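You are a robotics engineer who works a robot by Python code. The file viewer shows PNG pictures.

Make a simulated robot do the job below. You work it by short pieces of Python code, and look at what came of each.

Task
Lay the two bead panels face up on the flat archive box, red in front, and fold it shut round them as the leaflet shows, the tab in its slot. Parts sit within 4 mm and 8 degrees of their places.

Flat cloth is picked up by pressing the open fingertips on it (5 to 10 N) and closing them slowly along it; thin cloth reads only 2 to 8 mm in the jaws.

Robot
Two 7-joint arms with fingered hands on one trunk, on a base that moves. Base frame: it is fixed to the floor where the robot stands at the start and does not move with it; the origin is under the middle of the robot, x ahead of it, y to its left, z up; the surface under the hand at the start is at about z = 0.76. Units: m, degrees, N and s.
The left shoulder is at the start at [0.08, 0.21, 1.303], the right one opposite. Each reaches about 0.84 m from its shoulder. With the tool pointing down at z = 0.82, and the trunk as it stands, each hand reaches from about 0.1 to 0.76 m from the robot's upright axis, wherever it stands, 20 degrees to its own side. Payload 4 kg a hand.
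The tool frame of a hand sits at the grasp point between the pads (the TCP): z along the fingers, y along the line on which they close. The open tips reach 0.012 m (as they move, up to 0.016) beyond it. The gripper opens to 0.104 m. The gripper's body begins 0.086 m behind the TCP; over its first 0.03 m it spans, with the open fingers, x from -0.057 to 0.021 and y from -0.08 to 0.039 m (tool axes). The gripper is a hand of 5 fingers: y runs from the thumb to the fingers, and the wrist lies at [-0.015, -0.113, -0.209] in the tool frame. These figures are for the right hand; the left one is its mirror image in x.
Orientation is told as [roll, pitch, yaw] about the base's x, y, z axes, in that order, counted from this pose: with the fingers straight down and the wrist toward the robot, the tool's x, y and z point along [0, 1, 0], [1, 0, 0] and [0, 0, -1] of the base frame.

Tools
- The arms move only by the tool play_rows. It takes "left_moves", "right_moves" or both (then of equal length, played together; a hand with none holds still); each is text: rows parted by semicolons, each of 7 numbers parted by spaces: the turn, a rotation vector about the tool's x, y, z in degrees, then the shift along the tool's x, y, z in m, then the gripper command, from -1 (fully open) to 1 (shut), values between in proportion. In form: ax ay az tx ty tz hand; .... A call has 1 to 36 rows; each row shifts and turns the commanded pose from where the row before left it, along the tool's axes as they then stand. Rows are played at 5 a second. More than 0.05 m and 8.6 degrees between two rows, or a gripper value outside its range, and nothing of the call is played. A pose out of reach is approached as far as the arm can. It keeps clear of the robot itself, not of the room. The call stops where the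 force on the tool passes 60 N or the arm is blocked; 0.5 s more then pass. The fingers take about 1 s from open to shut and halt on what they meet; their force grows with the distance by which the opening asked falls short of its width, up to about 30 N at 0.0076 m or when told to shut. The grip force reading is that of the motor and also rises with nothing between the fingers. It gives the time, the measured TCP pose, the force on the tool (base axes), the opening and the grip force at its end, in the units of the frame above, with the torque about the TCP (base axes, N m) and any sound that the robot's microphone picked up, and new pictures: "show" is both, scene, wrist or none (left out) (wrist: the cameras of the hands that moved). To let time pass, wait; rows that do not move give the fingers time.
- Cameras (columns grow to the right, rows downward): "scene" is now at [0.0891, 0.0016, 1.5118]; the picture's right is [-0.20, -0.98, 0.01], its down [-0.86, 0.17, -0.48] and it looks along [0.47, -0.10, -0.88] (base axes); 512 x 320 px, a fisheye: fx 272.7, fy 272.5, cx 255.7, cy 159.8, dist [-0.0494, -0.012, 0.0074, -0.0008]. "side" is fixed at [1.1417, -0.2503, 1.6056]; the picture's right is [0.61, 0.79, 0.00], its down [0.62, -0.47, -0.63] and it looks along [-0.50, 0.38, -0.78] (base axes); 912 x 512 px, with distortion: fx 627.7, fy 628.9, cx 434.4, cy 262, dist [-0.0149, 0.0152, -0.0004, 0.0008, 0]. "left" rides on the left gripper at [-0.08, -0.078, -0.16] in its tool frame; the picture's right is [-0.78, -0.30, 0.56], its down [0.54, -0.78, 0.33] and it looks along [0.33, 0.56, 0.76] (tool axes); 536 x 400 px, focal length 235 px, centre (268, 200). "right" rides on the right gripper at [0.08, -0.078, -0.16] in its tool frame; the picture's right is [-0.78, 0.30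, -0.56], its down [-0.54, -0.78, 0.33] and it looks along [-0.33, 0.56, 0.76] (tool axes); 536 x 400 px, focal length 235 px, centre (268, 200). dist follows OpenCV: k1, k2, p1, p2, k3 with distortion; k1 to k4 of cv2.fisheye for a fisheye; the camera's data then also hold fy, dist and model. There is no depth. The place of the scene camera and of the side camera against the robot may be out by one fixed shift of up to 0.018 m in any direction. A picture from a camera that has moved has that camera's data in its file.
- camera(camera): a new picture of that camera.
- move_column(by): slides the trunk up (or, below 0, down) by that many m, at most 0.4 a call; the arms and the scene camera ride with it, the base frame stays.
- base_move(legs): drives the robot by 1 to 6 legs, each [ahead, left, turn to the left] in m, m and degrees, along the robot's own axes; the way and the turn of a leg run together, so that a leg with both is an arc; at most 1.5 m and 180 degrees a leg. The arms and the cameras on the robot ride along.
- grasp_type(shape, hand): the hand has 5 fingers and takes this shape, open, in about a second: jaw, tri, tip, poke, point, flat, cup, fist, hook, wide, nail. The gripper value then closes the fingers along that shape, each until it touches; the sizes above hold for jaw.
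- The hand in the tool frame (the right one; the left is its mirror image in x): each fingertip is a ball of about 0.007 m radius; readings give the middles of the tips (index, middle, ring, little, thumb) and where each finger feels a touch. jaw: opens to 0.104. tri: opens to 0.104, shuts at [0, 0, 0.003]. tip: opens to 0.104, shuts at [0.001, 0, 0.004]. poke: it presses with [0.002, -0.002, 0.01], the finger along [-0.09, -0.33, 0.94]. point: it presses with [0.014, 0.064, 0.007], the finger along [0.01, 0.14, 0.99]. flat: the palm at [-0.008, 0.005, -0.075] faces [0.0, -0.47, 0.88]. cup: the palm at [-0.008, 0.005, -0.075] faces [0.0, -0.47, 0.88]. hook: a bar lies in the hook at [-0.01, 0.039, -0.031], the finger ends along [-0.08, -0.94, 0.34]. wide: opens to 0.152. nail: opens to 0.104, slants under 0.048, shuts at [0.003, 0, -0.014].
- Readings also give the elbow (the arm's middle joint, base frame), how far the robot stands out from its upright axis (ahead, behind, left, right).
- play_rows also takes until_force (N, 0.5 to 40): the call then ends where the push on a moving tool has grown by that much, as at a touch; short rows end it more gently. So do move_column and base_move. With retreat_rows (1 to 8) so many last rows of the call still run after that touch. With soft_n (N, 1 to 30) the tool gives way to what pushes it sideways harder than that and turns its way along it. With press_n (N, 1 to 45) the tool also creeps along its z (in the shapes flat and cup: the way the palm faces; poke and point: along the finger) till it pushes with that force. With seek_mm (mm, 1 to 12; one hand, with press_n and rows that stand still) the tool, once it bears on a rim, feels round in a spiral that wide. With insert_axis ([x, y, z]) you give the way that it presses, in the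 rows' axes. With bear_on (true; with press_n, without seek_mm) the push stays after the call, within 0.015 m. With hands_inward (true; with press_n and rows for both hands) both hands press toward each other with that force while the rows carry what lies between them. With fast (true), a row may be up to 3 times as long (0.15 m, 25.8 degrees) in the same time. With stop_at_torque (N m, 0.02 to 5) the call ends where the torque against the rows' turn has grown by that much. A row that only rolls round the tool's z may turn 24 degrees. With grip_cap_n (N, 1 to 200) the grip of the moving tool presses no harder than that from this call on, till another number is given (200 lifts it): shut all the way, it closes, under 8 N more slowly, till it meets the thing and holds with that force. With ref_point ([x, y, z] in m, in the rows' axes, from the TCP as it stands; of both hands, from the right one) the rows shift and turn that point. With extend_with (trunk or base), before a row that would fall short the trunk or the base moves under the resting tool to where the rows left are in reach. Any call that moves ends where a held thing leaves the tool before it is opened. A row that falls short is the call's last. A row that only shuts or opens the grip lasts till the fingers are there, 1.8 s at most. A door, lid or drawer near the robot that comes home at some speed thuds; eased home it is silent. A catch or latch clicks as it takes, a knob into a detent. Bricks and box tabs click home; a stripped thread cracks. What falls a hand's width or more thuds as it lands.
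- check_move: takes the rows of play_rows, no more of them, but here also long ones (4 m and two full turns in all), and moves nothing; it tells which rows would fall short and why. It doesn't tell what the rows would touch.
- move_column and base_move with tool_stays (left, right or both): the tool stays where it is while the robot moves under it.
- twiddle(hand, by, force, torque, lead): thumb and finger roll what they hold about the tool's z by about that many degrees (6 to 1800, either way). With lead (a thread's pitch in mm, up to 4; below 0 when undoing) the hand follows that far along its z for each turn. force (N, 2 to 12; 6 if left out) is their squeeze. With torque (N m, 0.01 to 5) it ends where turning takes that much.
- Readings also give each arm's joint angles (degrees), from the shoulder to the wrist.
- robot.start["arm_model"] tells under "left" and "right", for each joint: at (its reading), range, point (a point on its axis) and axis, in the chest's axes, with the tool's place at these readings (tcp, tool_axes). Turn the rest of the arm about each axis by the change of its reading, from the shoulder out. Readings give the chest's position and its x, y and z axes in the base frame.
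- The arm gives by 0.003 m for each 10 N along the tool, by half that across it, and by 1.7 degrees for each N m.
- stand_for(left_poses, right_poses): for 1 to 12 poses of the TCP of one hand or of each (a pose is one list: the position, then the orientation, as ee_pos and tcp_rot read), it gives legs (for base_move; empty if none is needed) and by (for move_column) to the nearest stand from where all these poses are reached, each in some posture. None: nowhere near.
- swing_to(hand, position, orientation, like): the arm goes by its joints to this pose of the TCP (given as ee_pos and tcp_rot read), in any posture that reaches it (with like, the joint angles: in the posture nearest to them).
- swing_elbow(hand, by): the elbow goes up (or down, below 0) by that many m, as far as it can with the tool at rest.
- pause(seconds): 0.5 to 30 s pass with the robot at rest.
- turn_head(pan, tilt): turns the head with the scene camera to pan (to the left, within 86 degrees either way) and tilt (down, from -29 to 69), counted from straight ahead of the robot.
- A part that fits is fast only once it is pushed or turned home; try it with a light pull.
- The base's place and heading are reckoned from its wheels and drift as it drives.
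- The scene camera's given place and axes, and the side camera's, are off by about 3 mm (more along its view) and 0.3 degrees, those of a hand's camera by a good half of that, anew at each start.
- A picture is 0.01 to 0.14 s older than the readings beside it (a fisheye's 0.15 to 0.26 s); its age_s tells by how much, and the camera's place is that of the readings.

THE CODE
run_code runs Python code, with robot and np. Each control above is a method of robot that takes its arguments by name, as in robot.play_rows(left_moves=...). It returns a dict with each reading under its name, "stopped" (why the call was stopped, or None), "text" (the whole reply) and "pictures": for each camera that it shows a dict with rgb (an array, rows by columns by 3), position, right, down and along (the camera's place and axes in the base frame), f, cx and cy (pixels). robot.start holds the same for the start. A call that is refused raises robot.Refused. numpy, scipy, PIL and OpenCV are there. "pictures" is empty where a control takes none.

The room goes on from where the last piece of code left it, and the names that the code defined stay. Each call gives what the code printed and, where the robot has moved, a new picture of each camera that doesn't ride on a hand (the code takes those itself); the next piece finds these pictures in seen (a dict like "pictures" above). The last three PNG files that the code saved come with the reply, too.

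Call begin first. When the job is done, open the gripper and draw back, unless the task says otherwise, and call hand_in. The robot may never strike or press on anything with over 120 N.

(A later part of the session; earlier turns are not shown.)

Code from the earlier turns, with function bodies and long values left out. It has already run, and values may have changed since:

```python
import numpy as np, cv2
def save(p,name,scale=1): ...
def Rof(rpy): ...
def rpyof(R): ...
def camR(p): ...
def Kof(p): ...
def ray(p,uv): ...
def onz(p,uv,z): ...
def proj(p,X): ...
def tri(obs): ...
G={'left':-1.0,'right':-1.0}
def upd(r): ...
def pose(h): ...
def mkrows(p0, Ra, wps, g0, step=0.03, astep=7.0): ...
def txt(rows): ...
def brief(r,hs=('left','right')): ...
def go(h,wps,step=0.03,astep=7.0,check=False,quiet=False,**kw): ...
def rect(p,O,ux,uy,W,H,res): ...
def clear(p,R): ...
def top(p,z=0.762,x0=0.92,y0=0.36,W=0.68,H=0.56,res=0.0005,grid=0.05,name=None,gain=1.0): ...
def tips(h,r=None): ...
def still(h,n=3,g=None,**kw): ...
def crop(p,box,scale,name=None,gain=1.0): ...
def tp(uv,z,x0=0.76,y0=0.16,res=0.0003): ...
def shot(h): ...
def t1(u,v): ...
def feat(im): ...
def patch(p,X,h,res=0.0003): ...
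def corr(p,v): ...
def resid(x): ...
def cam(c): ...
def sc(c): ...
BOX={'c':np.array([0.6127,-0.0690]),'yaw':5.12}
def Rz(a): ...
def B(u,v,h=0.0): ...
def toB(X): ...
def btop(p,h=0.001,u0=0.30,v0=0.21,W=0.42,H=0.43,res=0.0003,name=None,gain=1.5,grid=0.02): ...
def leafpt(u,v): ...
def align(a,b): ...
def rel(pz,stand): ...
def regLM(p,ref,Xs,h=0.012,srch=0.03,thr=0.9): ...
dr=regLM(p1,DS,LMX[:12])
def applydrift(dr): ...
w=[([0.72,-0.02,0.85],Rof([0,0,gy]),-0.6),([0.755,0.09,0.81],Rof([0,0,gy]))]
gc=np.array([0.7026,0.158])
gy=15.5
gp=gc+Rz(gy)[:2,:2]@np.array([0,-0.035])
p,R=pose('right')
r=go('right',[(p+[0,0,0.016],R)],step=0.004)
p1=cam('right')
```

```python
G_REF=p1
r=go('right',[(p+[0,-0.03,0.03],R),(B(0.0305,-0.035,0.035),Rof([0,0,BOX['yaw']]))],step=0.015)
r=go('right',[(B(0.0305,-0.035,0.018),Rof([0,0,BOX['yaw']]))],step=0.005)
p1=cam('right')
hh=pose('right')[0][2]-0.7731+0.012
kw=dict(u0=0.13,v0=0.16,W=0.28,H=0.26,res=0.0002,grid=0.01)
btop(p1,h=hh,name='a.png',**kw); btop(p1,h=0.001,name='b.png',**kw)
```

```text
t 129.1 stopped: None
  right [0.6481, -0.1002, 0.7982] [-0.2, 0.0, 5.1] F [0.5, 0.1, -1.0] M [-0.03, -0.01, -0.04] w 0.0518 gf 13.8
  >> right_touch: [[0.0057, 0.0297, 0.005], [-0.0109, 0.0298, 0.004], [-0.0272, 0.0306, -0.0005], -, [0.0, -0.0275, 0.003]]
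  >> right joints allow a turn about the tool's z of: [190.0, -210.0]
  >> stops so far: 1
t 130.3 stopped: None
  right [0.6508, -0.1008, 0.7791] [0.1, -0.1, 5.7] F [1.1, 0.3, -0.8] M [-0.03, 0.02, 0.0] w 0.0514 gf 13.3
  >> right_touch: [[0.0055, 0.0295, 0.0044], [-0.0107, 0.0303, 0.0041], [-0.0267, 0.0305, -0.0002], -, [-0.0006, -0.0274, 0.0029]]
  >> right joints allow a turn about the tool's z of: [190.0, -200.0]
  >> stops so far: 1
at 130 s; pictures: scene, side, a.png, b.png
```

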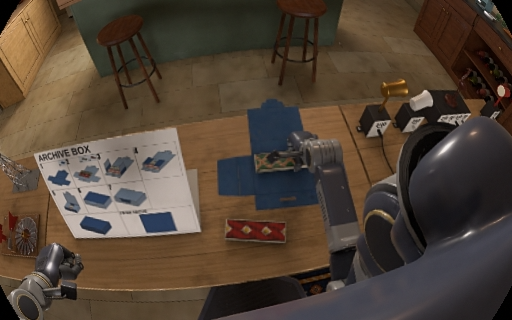

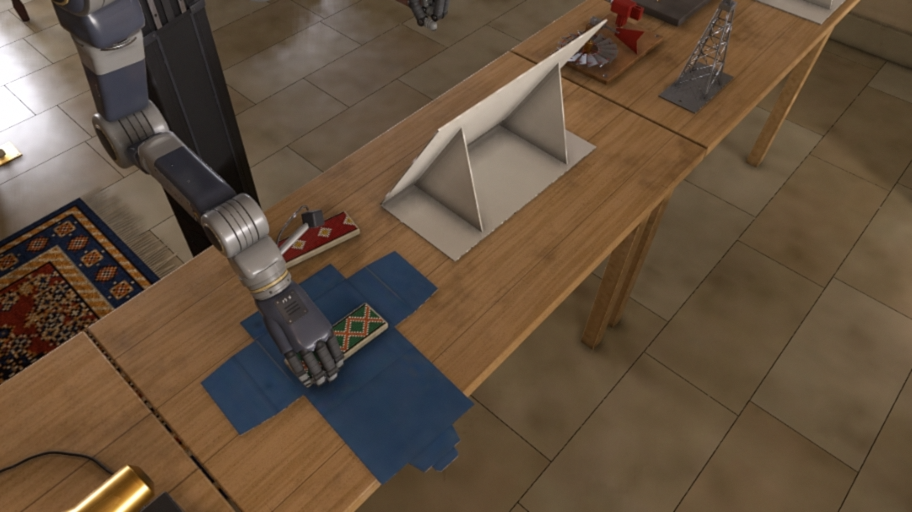

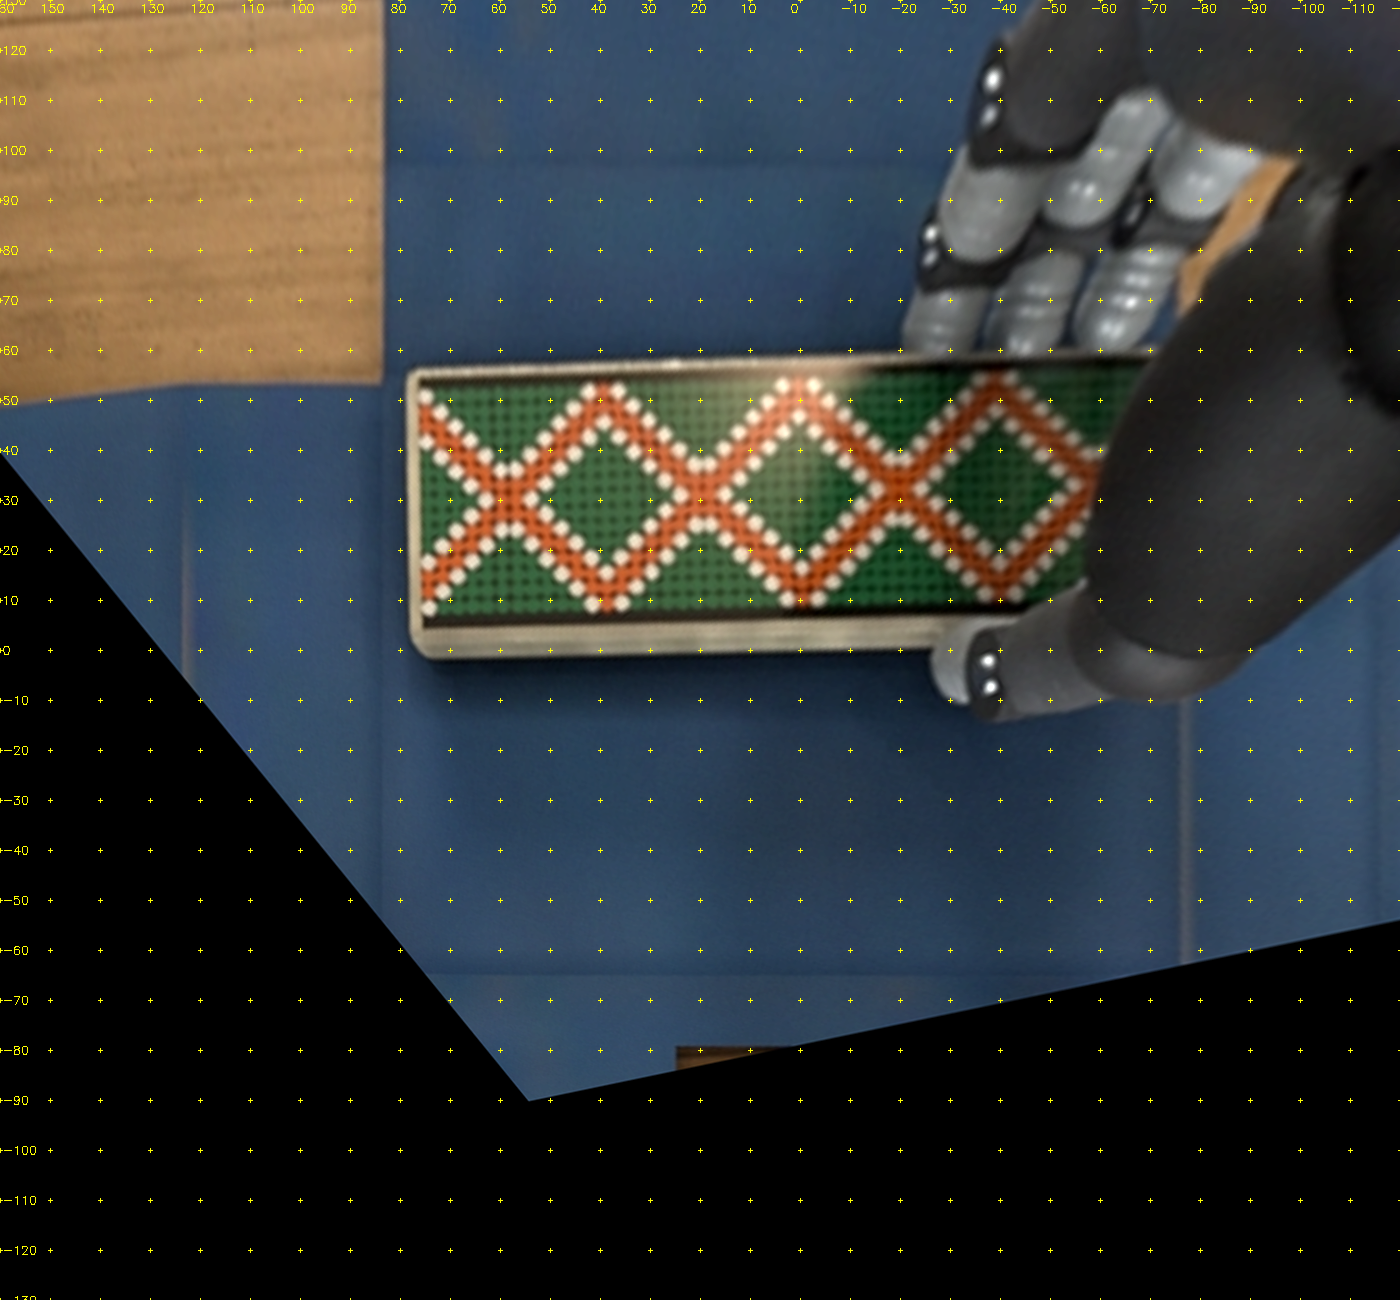

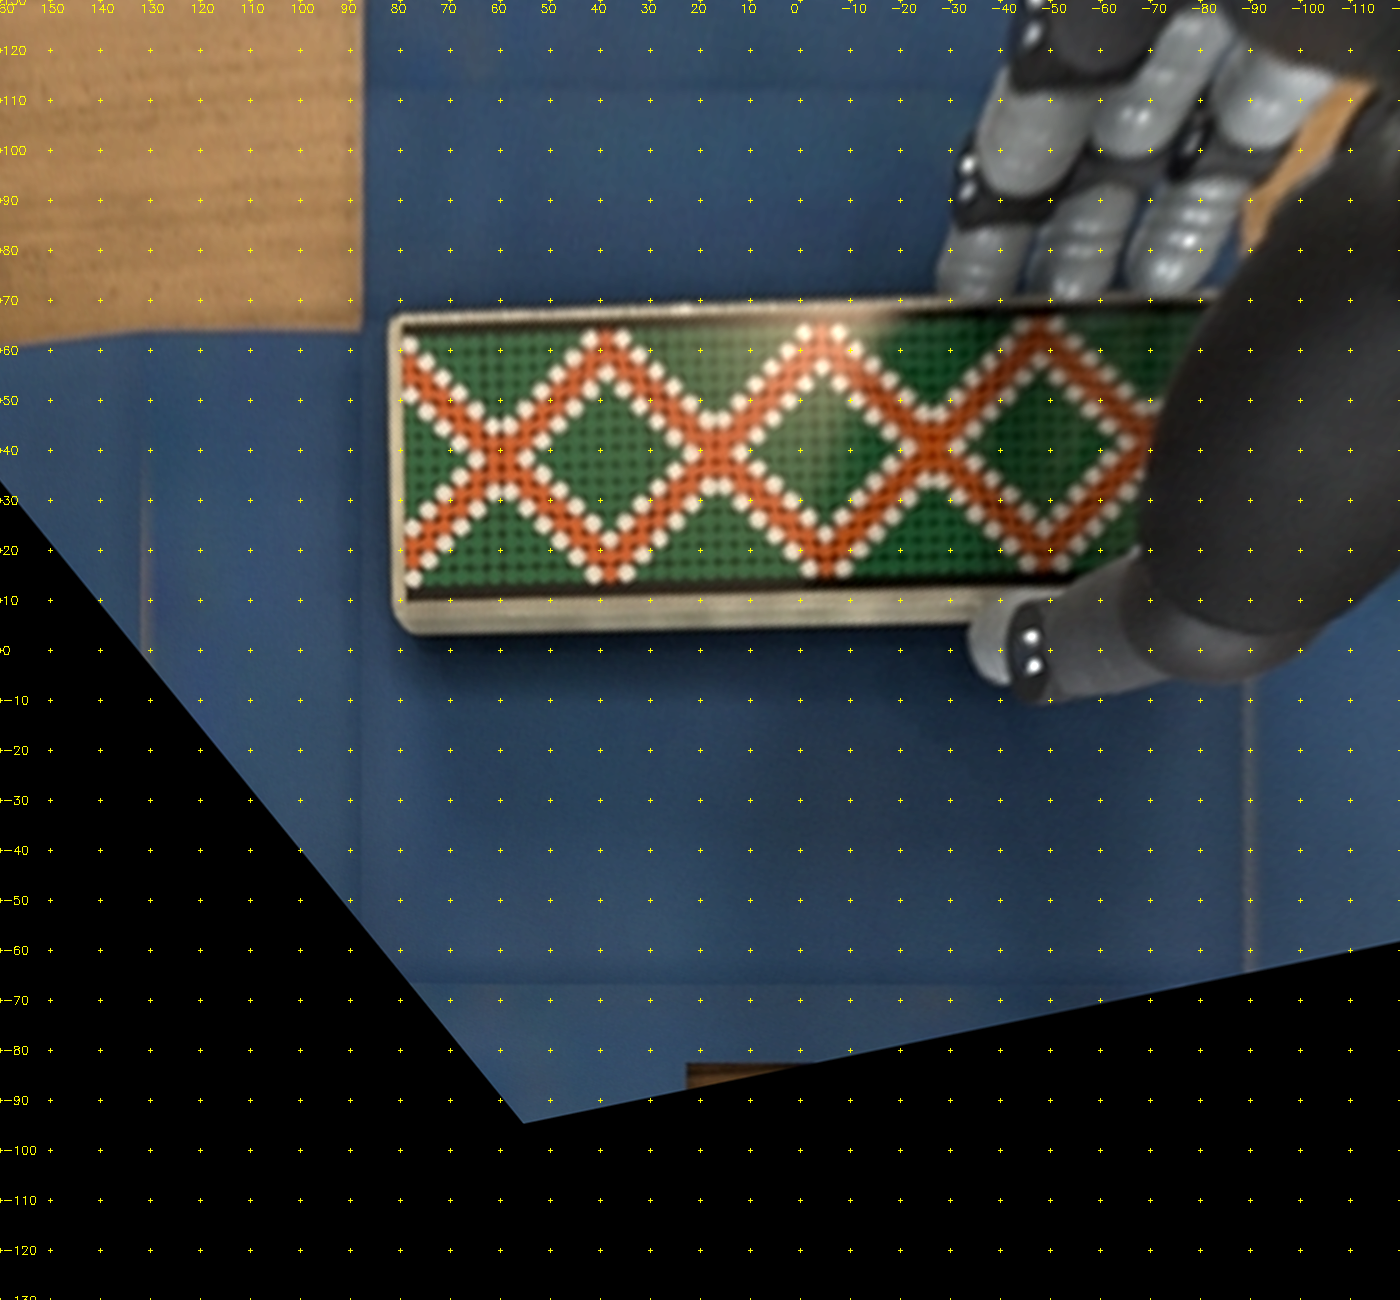

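```python
p,R=pose('right')
c_now=B(0.0315,0,0); c_t=B(0.0302,0,0)
pn=c_t+Rz(-1.35)@(p-c_now); Rn=Rz(-1.35)@R
pn[2]=0.777
go('right',[(pn,Rn,None,3)])
pn[2]=0.772
r=go('right',[(pn,Rn)],step=0.001,until_force=1.5)
p1=cam('right'); btop(p1,h=0.013,name='a.png',**kw)
```

```text
t 131.2 stopped: None
  right [0.6484, -0.1017, 0.7766] [0.0, -0.2, 4.1] F [-1.1, 0.2, -0.6] M [-0.01, -0.03, 0.03] w 0.0514 gf 14.0
  >> right_touch: [[0.0068, 0.0303, 0.0039], [-0.0106, 0.0304, 0.004], [-0.0266, 0.0303, -0.0002], -, [-0.0001, -0.0269, 0.0034]]
  >> right joints allow a turn about the tool's z of: [180.0, -200.0]
  >> stops so far: 1
t 132.6 stopped: stopped in row 4 (right hand): the force on the tool changed by as much as was asked; the commanded pose now lies on the row's line, as far along as the tool got
  right [0.648, -0.1014, 0.7757] [0.0, -0.2, 4.1] F [-0.8, -0.4, 0.2] M [-0.01, -0.02, 0.02] w 0.0515 gf 14.0
  >> right_touch: [[0.0058, 0.03, 0.004], [-0.0114, 0.0305, 0.0036], [-0.0263, 0.0302, 0.0009], -, [0.0007, -0.0274, 0.0036]]
  >> right joints allow a turn about the tool's z of: [180.0, -200.0]
  >> stops so far: 1
  >> stopped in row 4 (right hand): the force on the tool changed by as much as was asked; the commanded pose now lies on the row's line, as far along as the tool got
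at 133 s; pictures: scene, side, a.png
```

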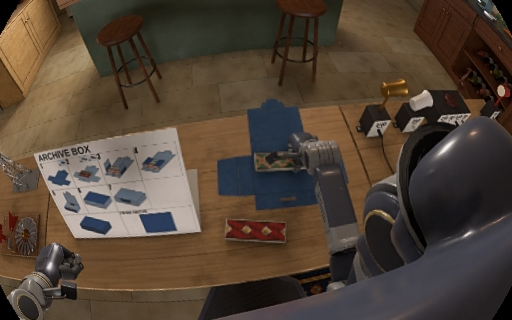

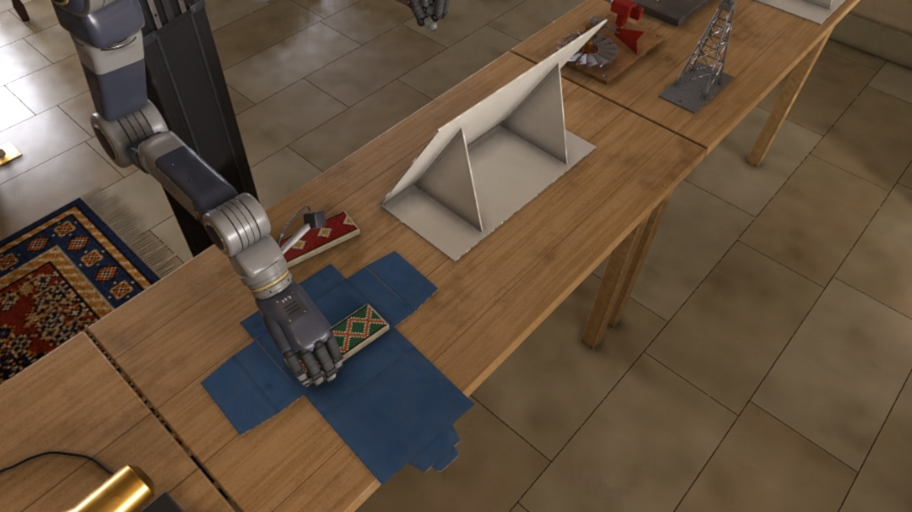

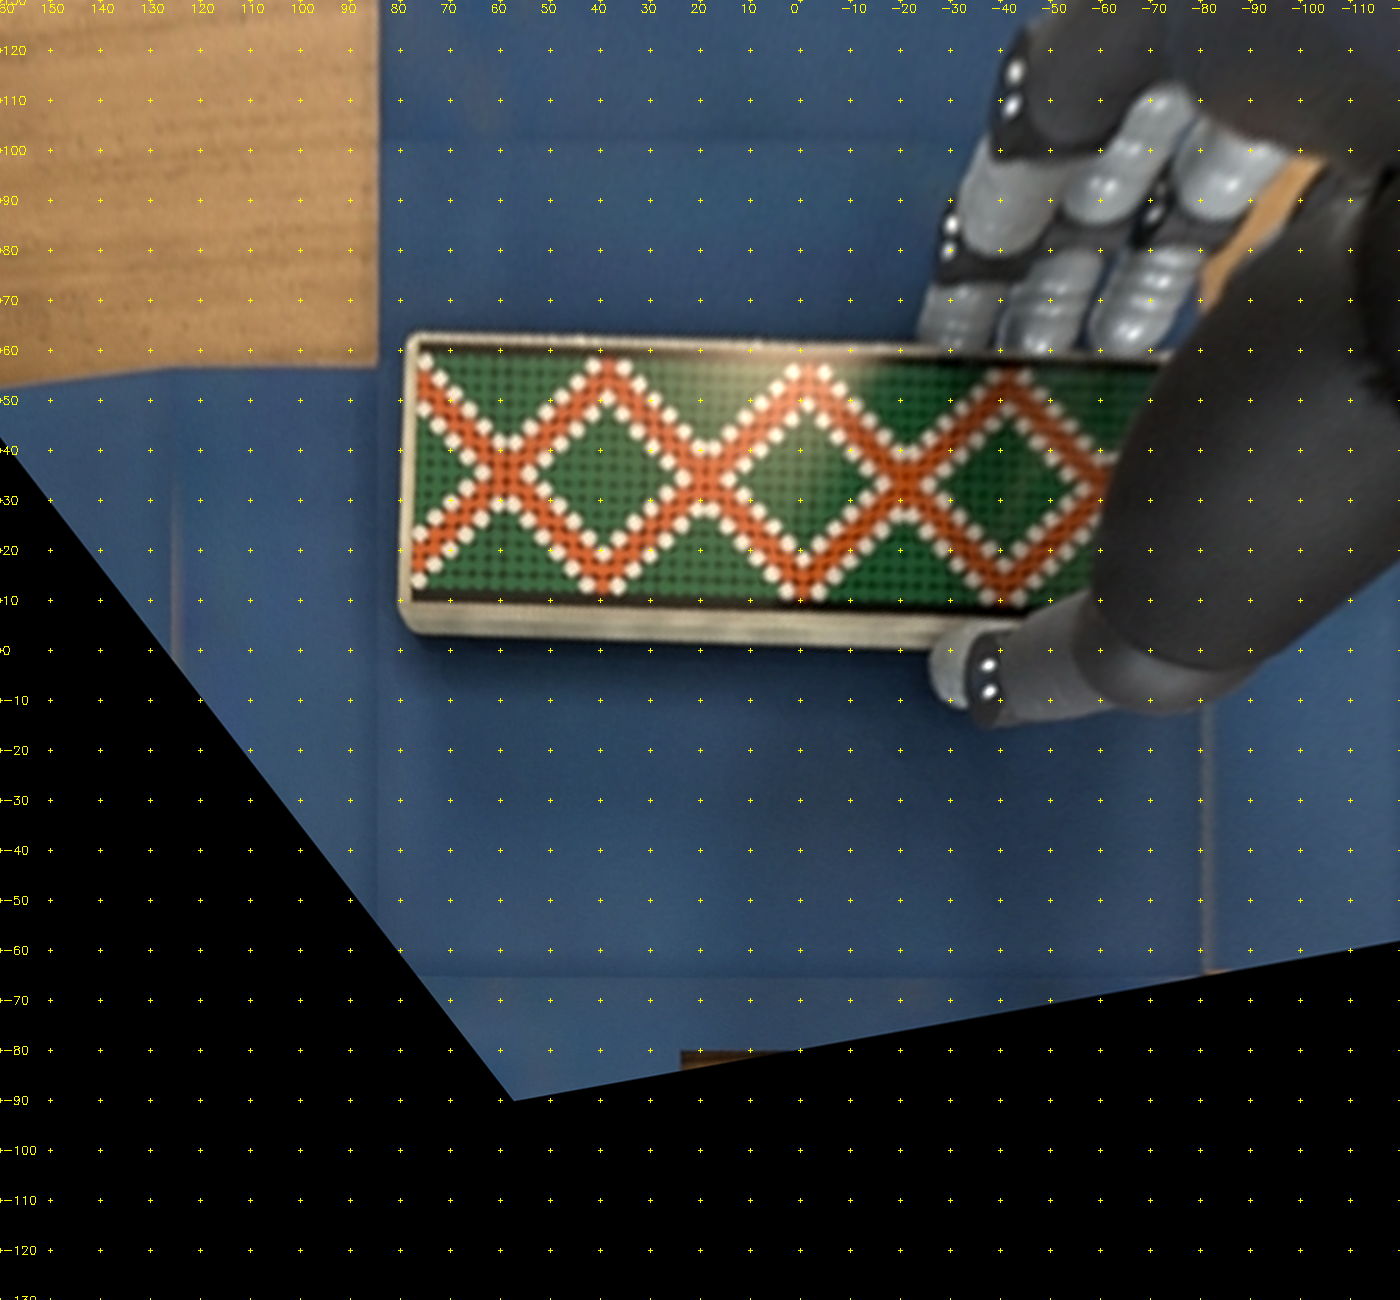

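```python
p,R=pose('right')
c_now=B(0.0328,0,0); c_t=B(0.0303,0,0)
pn=c_t+Rz(1.2)@(p-c_now); Rn=Rz(1.2)@R
pn[2]=0.7757
go('right',[(pn,Rn,None,3)],quiet=True)
pn[2]=0.7738
r=go('right',[(pn,Rn,None,3)])
r=upd(robot.play_rows(right_moves='0 0 0 0 0 0 0.05;0 0 0 0 0 0 -0.05;0 0 0 0 0 0 -0.15;0 0 0 0 0 0 -0.3;0 0 0 0 0 0 -0.4;0 0 0 0 0 0 -0.4')); G['right']=-0.4
p,R=pose('right')
go('right',[(p+[0,0,0.03],R)],step=0.01,quiet=True)
go('right',[(B(0.05,-0.08,0.08),Rof([0,5,5]))],quiet=True)
p1=cam('right'); btop(p1,h=0.013,name='a.png',**kw); btop(p1,h=0.001,name='b.png',**kw)
```

```text
t 134.5 stopped: None
  right [0.6476, -0.1014, 0.7741] [0.0, -0.2, 5.5] F [1.3, -0.9, 0.6] M [0.0, -0.05, -0.02] w 0.0514 gf 14.2
  >> right_touch: [[0.006, 0.0295, 0.0045], [-0.011, 0.0301, 0.0036], [-0.0268, 0.0297, -0.0007], -, [-0.0004, -0.0275, 0.0029]]
  >> right joints allow a turn about the tool's z of: [190.0, -200.0]
  >> stops so far: 1
at 139 s; pictures: scene, side, a.png, b.png
```

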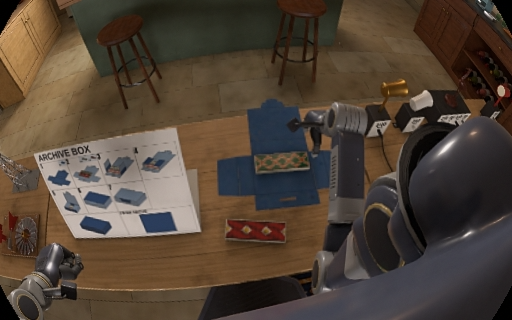

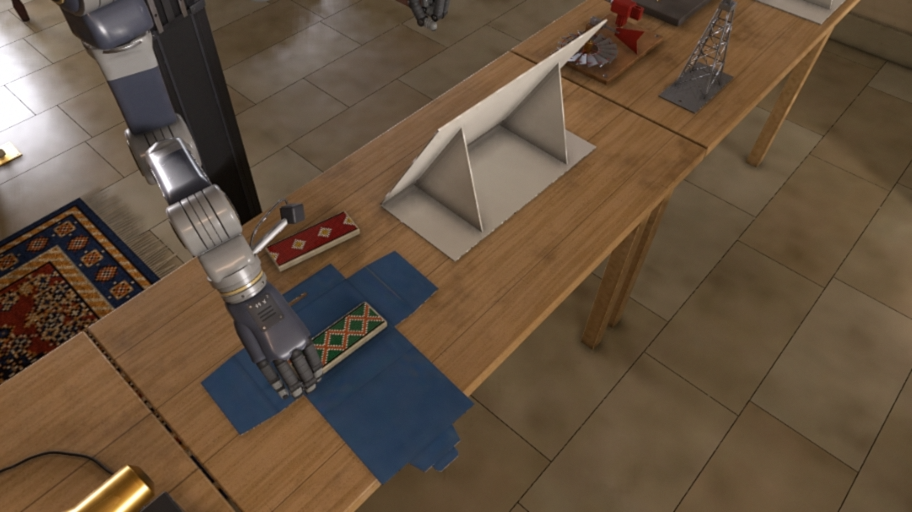

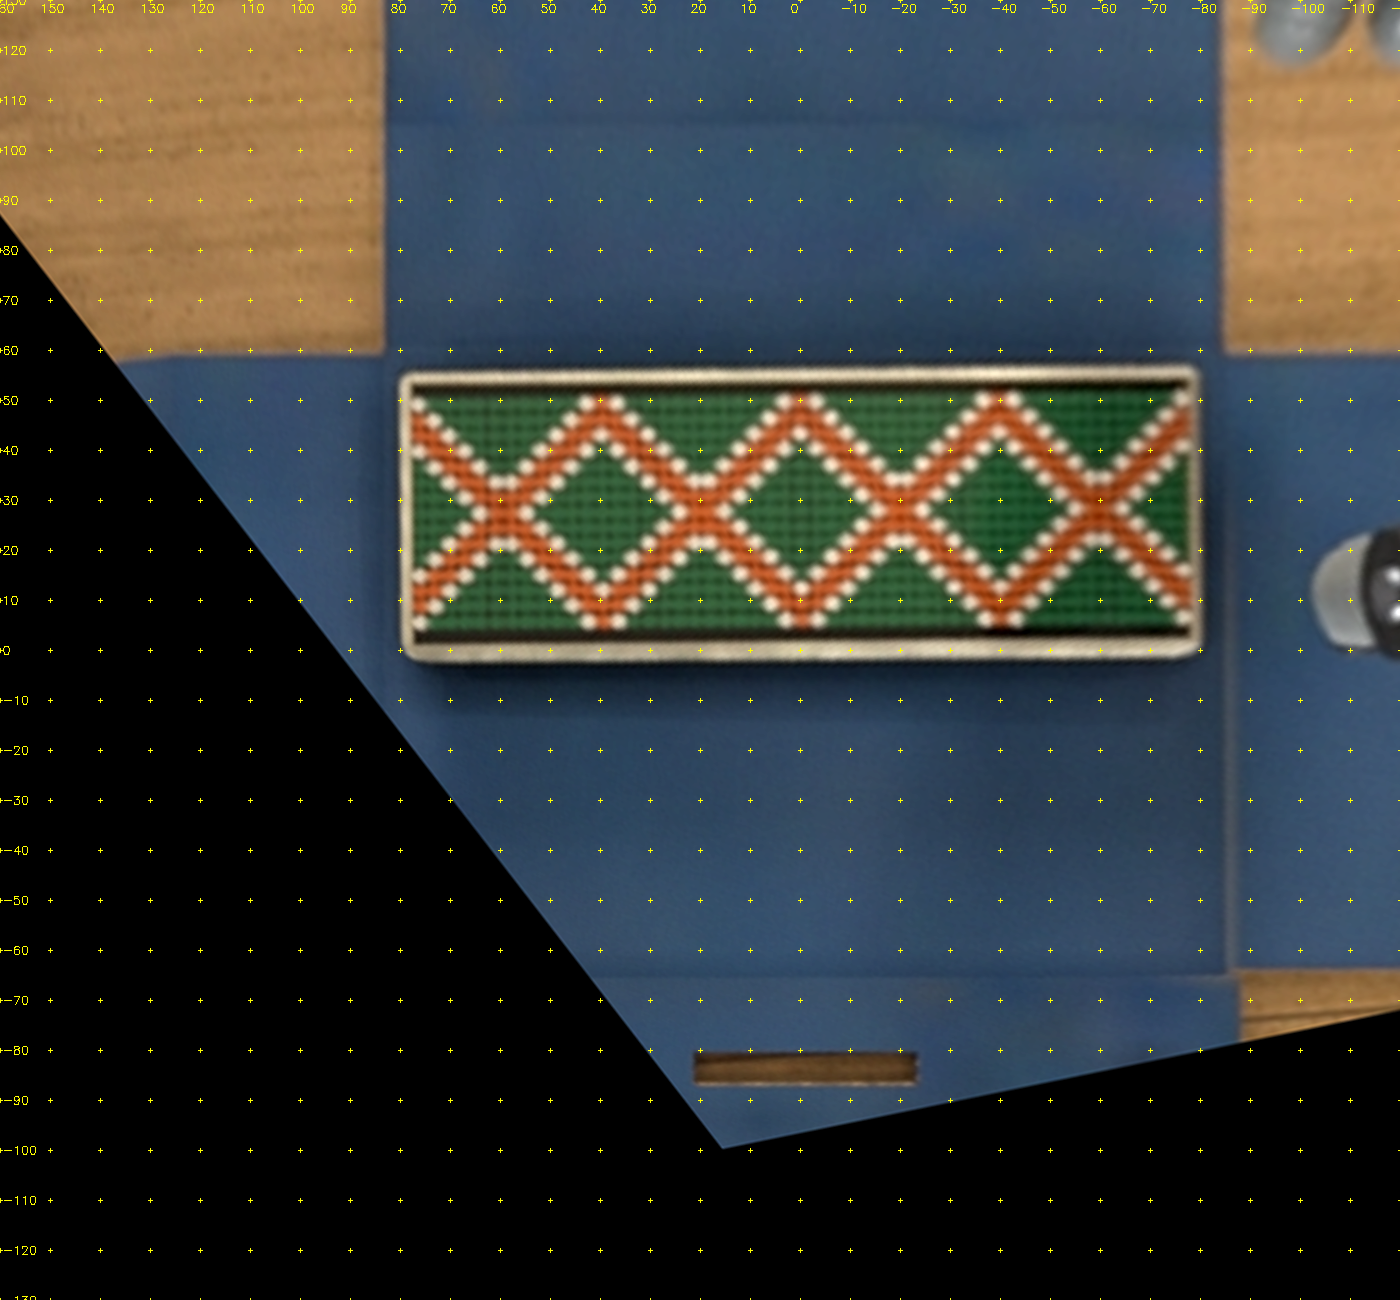

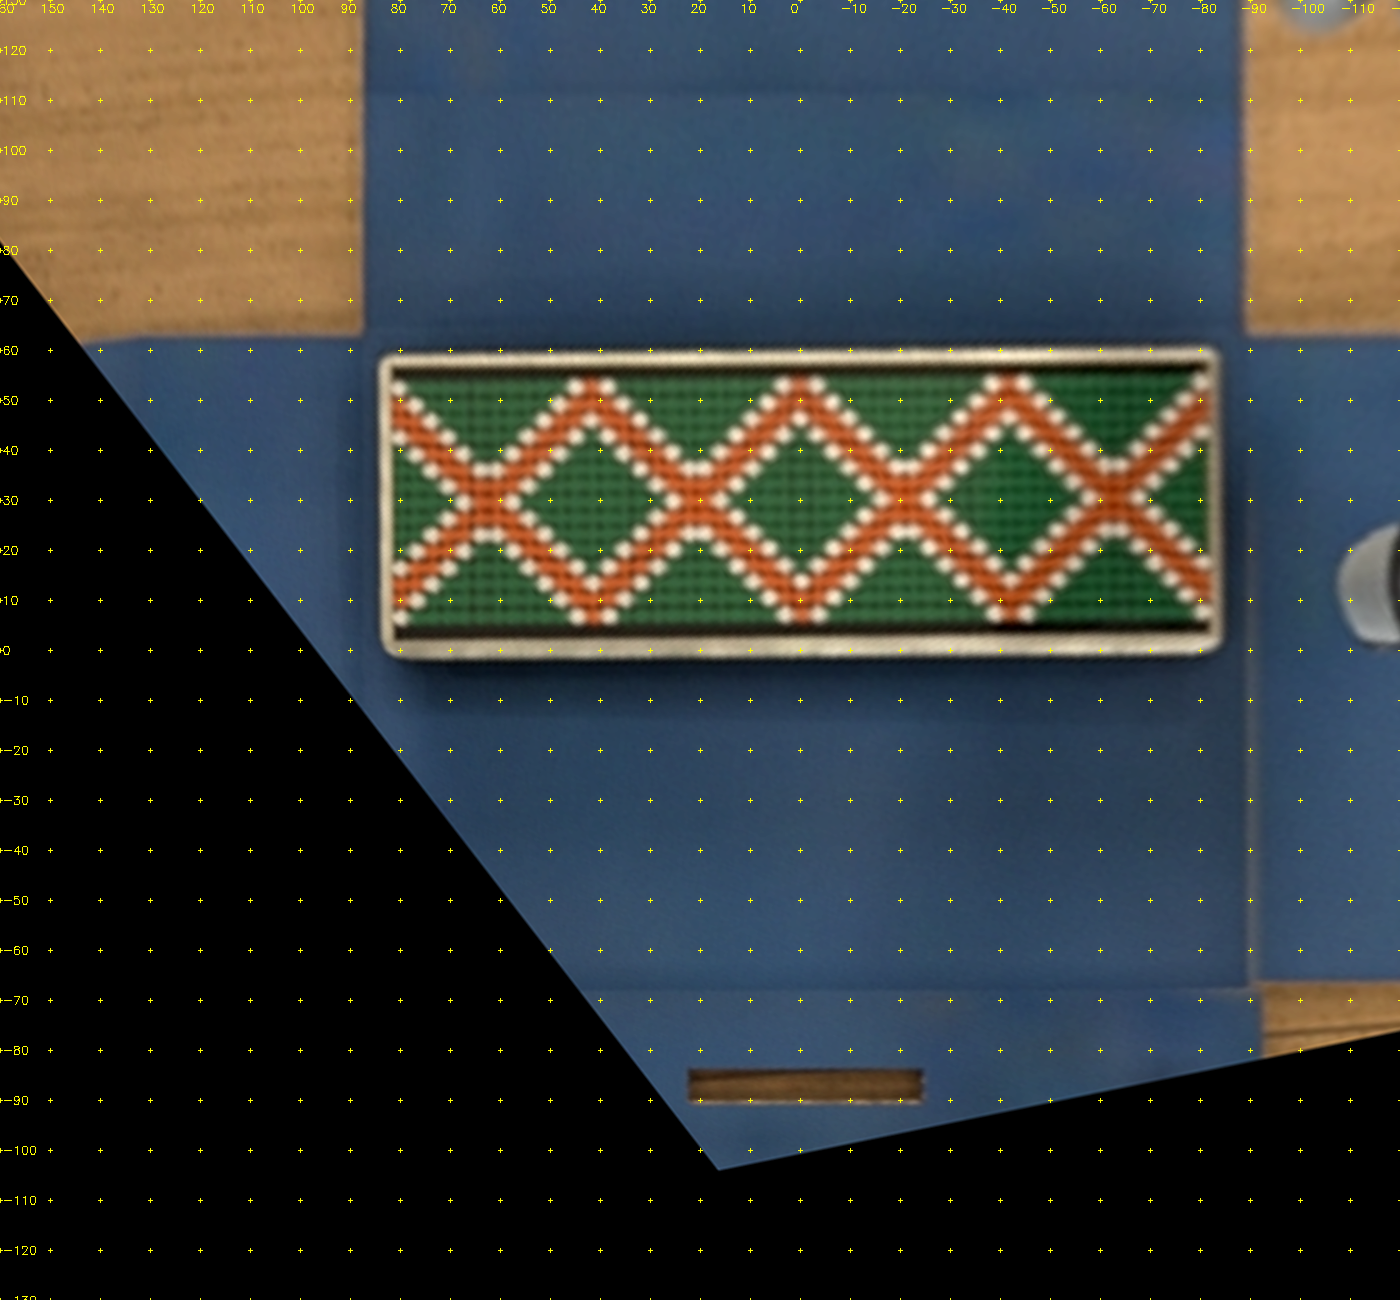

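```python
rc=np.array([0.4350,0.0125]);ry=-3.2
r=go('right',[([0.55,-0.08,0.86],Rof([0,0,0])),([0.445,-0.02,0.82],Rof([0,0,ry]),-0.5)],step=0.02)
print(r['right_elbow'],r['right_joint angles'])
p1=cam('right'); top(p1,z=0.773,x0=0.56,y0=0.16,W=0.3,H=0.24,res=0.0003,name='a.png',gain=1.4)
```

```text
t 142.7 stopped: None
  right [0.4462, -0.0193, 0.8196] [-0.2, -0.1, -2.9] F [0.5, -0.1, -0.7] M [0.02, 0.01, 0.02] w 0.0775 gf 0.1
  >> right joints allow a turn about the tool's z of: [160.0, -170.0]
  >> stops so far: 1
[0.1204, -0.2598, 1.0432] [-2.5, -41.1, -24.1, 121.6, -47.7, -61.4, 61.2]
at 143 s; pictures: scene, side, a.png
```

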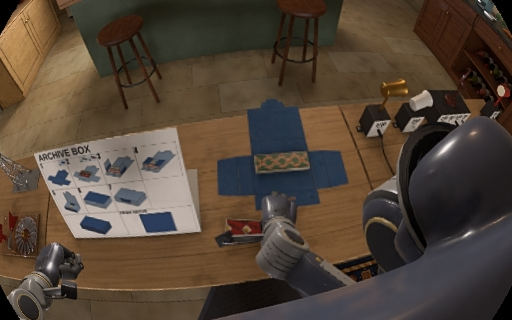

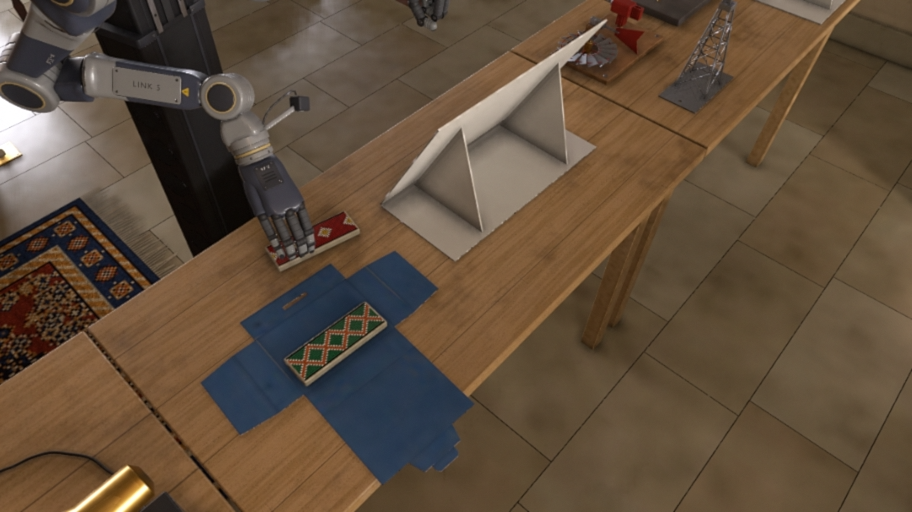

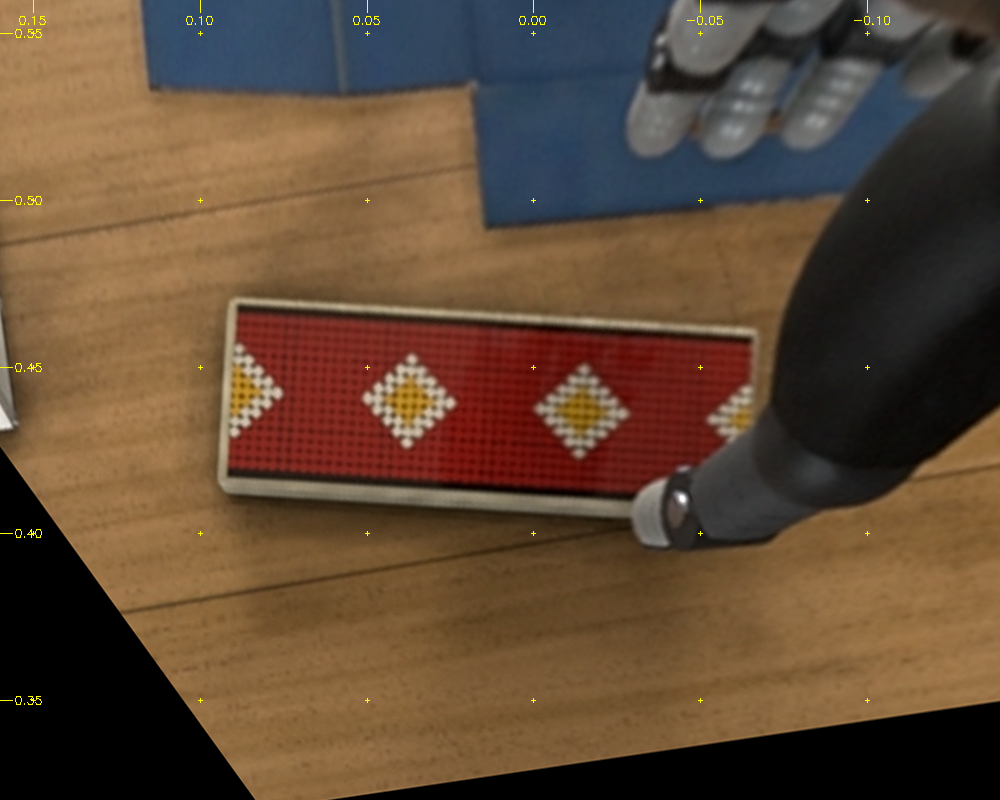

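```python
rc=np.array([0.4385,0.0127]);ry=-3.4
rp=rc+Rz(ry)[:2,:2]@np.array([0,-0.015])
go('right',[([rp[0],rp[1],0.80],Rof([0,0,ry]),-0.5)],step=0.01,quiet=True)
r=go('right',[([rp[0],rp[1],0.7740],Rof([0,0,ry]),-0.5)],step=0.005,until_force=4)
r=upd(robot.play_rows(right_moves='0 0 0 0 0 0 -0.35;0 0 0 0 0 0 -0.25;0 0 0 0 0 0 -0.15;0 0 0 0 0 0 -0.05;0 0 0 0 0 0 0.15;0 0 0 0 0 0 0.15;0 0 0 0 0 0 0.15',grip_cap_n=14)); G['right']=0.15
brief(r,('right',)); zg=r['right_ee_pos'][2]
p,R=pose('right')
if r['right_width']>0.048:
    go('right',[(p+[0,0,0.025],R)],step=0.005,quiet=True)
    r=go('right',[(B(-0.047,-0.015,0.038),Rof([0,0,BOX['yaw']]))],step=0.015,quiet=True)
    r=go('right',[(B(-0.047,-0.015,0.018),Rof([0,0,BOX['yaw']]))],step=0.005)
    p1=cam('right'); hh=pose('right')[0][2]-zg+0.012
    btop(p1,h=hh,name='a.png',**kw)
```

```text
t 145.4 stopped: None
  right [0.4374, -0.0022, 0.7732] [0.3, 0.3, -3.5] F [0.3, -0.2, -0.3] M [-0.01, 0.01, 0.0] w 0.0775 gf 0.1
  >> right joints allow a turn about the tool's z of: [170.0, -100.0]
  >> stops so far: 1
t 147.5 stopped: None
  right [0.4372, -0.0023, 0.7732] [0.1, 0.3, -3.4] F [-1.1, -0.1, 0.7] M [-0.01, 0.02, 0.03] w 0.0529 gf 14.2
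  >> left_mean force: [-0.08, -0.21, -0.13]
  >> right_mean force: [-0.15, 0.03, 0.07]
  >> right_touch: [[0.0066, 0.0318, 0.0044], [-0.0115, 0.0313, 0.0042], [-0.0278, 0.0309, -0.0002], -, [0.0012, -0.0256, 0.0028]]
  >> right joints allow a turn about the tool's z of: [170.0, -100.0]
  >> stops so far: 1
t 152.7 stopped: None
  right [0.5698, -0.0884, 0.7781] [0.1, 0.0, 5.6] F [-0.4, -0.4, -0.4] M [0.0, 0.03, 0.02] w 0.0528 gf 13.9
  >> right_touch: [[0.0056, 0.0311, 0.0038], [-0.0106, 0.0313, 0.0034], [-0.0275, 0.0306, -0.0001], -, [-0.0001, -0.0261, 0.0028]]
  >> right joints allow a turn about the tool's z of: [100.0, -130.0]
  >> stops so far: 1
at 153 s; pictures: scene, side, a.png
```

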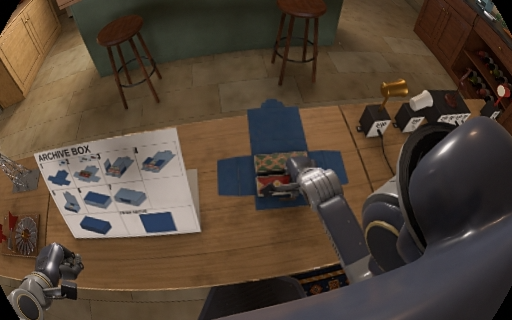

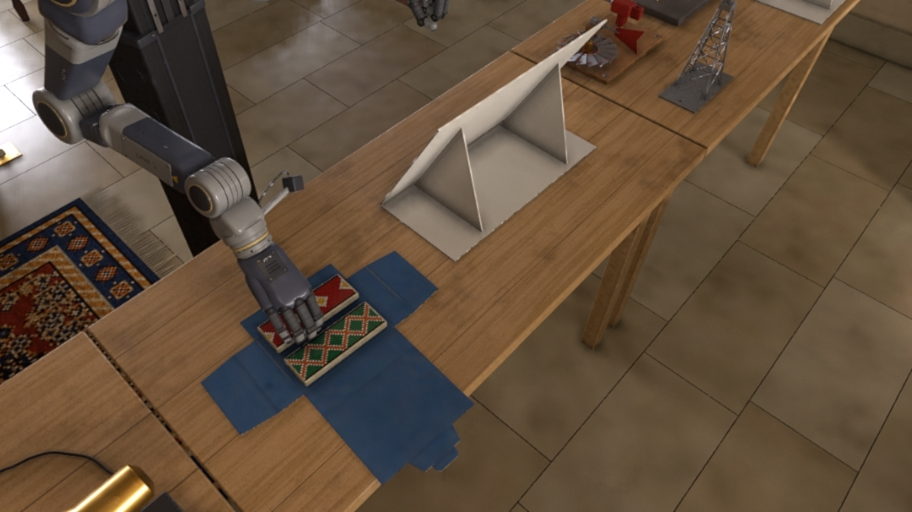

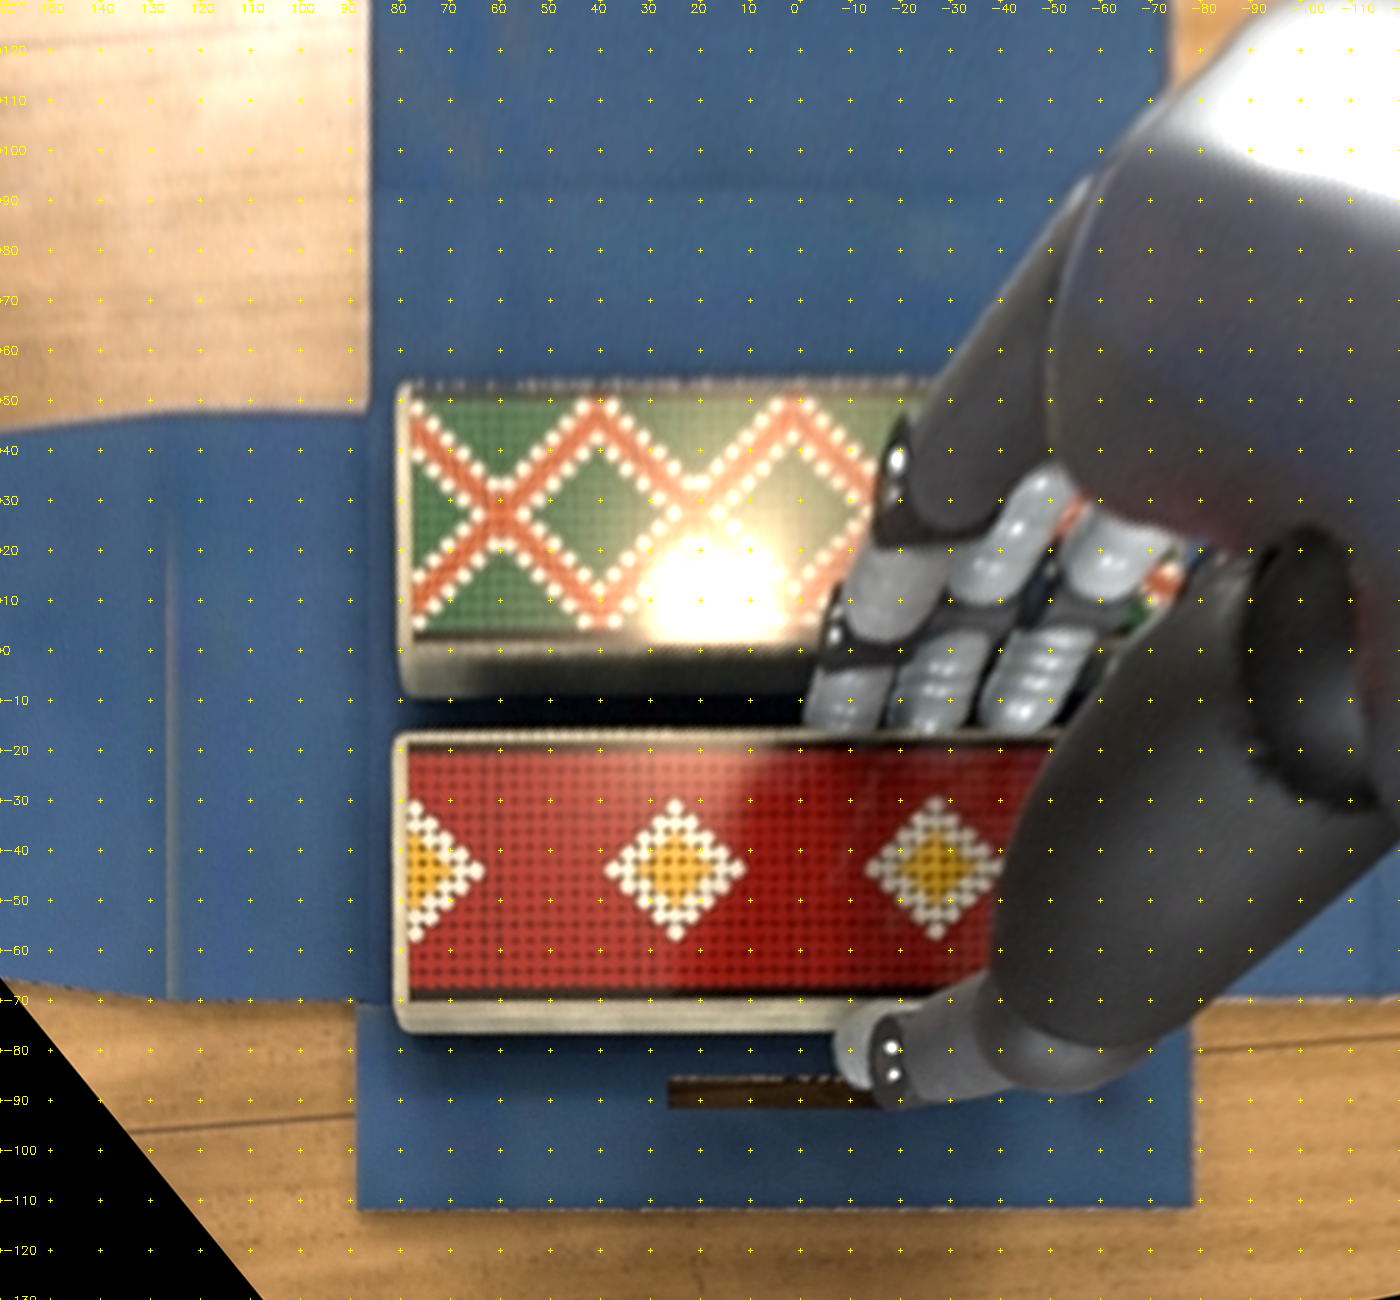

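```python
p,R=pose('right')
pn=p+Rz(BOX['yaw'])@np.array([-0.002,-0.001,0]); pn[2]=0.7765
go('right',[(pn,R,None,3)],quiet=True)
pn[2]=0.7742
go('right',[(pn,R,None,3)])
r=upd(robot.play_rows(right_moves='0 0 0 0 0 0 0.05;0 0 0 0 0 0 -0.05;0 0 0 0 0 0 -0.15;0 0 0 0 0 0 -0.17;0 0 0 0 0 0 -0.17')); G['right']=-0.17
brief(r,('right',));print(toB(tips('right')))
p,R=pose('right')
go('right',[(p+[0,0,0.03],R)],step=0.006,quiet=True)
go('right',[(B(0.03,-0.08,0.08),Rof([0,5,5]),-1)],quiet=True)
p1=cam('right'); btop(p1,h=0.013,name='a.png',**kw)
```

```text
t 154.4 stopped: None
  right [0.568, -0.0916, 0.7753] [0.1, 0.0, 5.5] F [-1.0, 0.4, -0.3] M [0.01, -0.01, -0.01] w 0.052 gf 13.8
  >> right_touch: [[0.0068, 0.0312, 0.0039], [-0.0106, 0.0312, 0.0041], [-0.0268, 0.0307, 0.0005], -, [0.0005, -0.0258, 0.0029]]
  >> right joints allow a turn about the tool's z of: [100.0, -130.0]
  >> stops so far: 1
t 155.8 stopped: None
  right [0.568, -0.0916, 0.7755] [0.1, 0.0, 5.5] F [-0.1, -0.1, 0.5] M [-0.01, 0.01, 0.0] w 0.06 gf 0.0
  >> left_mean force: [-0.01, 0.15, 0.07]
  >> right_mean force: [-0.05, 0.05, -0.1]
  >> right_touch: [-, [-0.0112, 0.0524, 0.0005], -, -, -]
  >> right joints allow a turn about the tool's z of: [100.0, -130.0]
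  >> stops so far: 1
[[-0.0103 -0.0125  0.0108]
 [-0.0079 -0.0295  0.0104]
 [-0.0115 -0.0458  0.0143]
 [-0.0108 -0.0609  0.0261]
 [-0.0838 -0.0186  0.0113]]
at 158 s; pictures: scene, side, a.png
```

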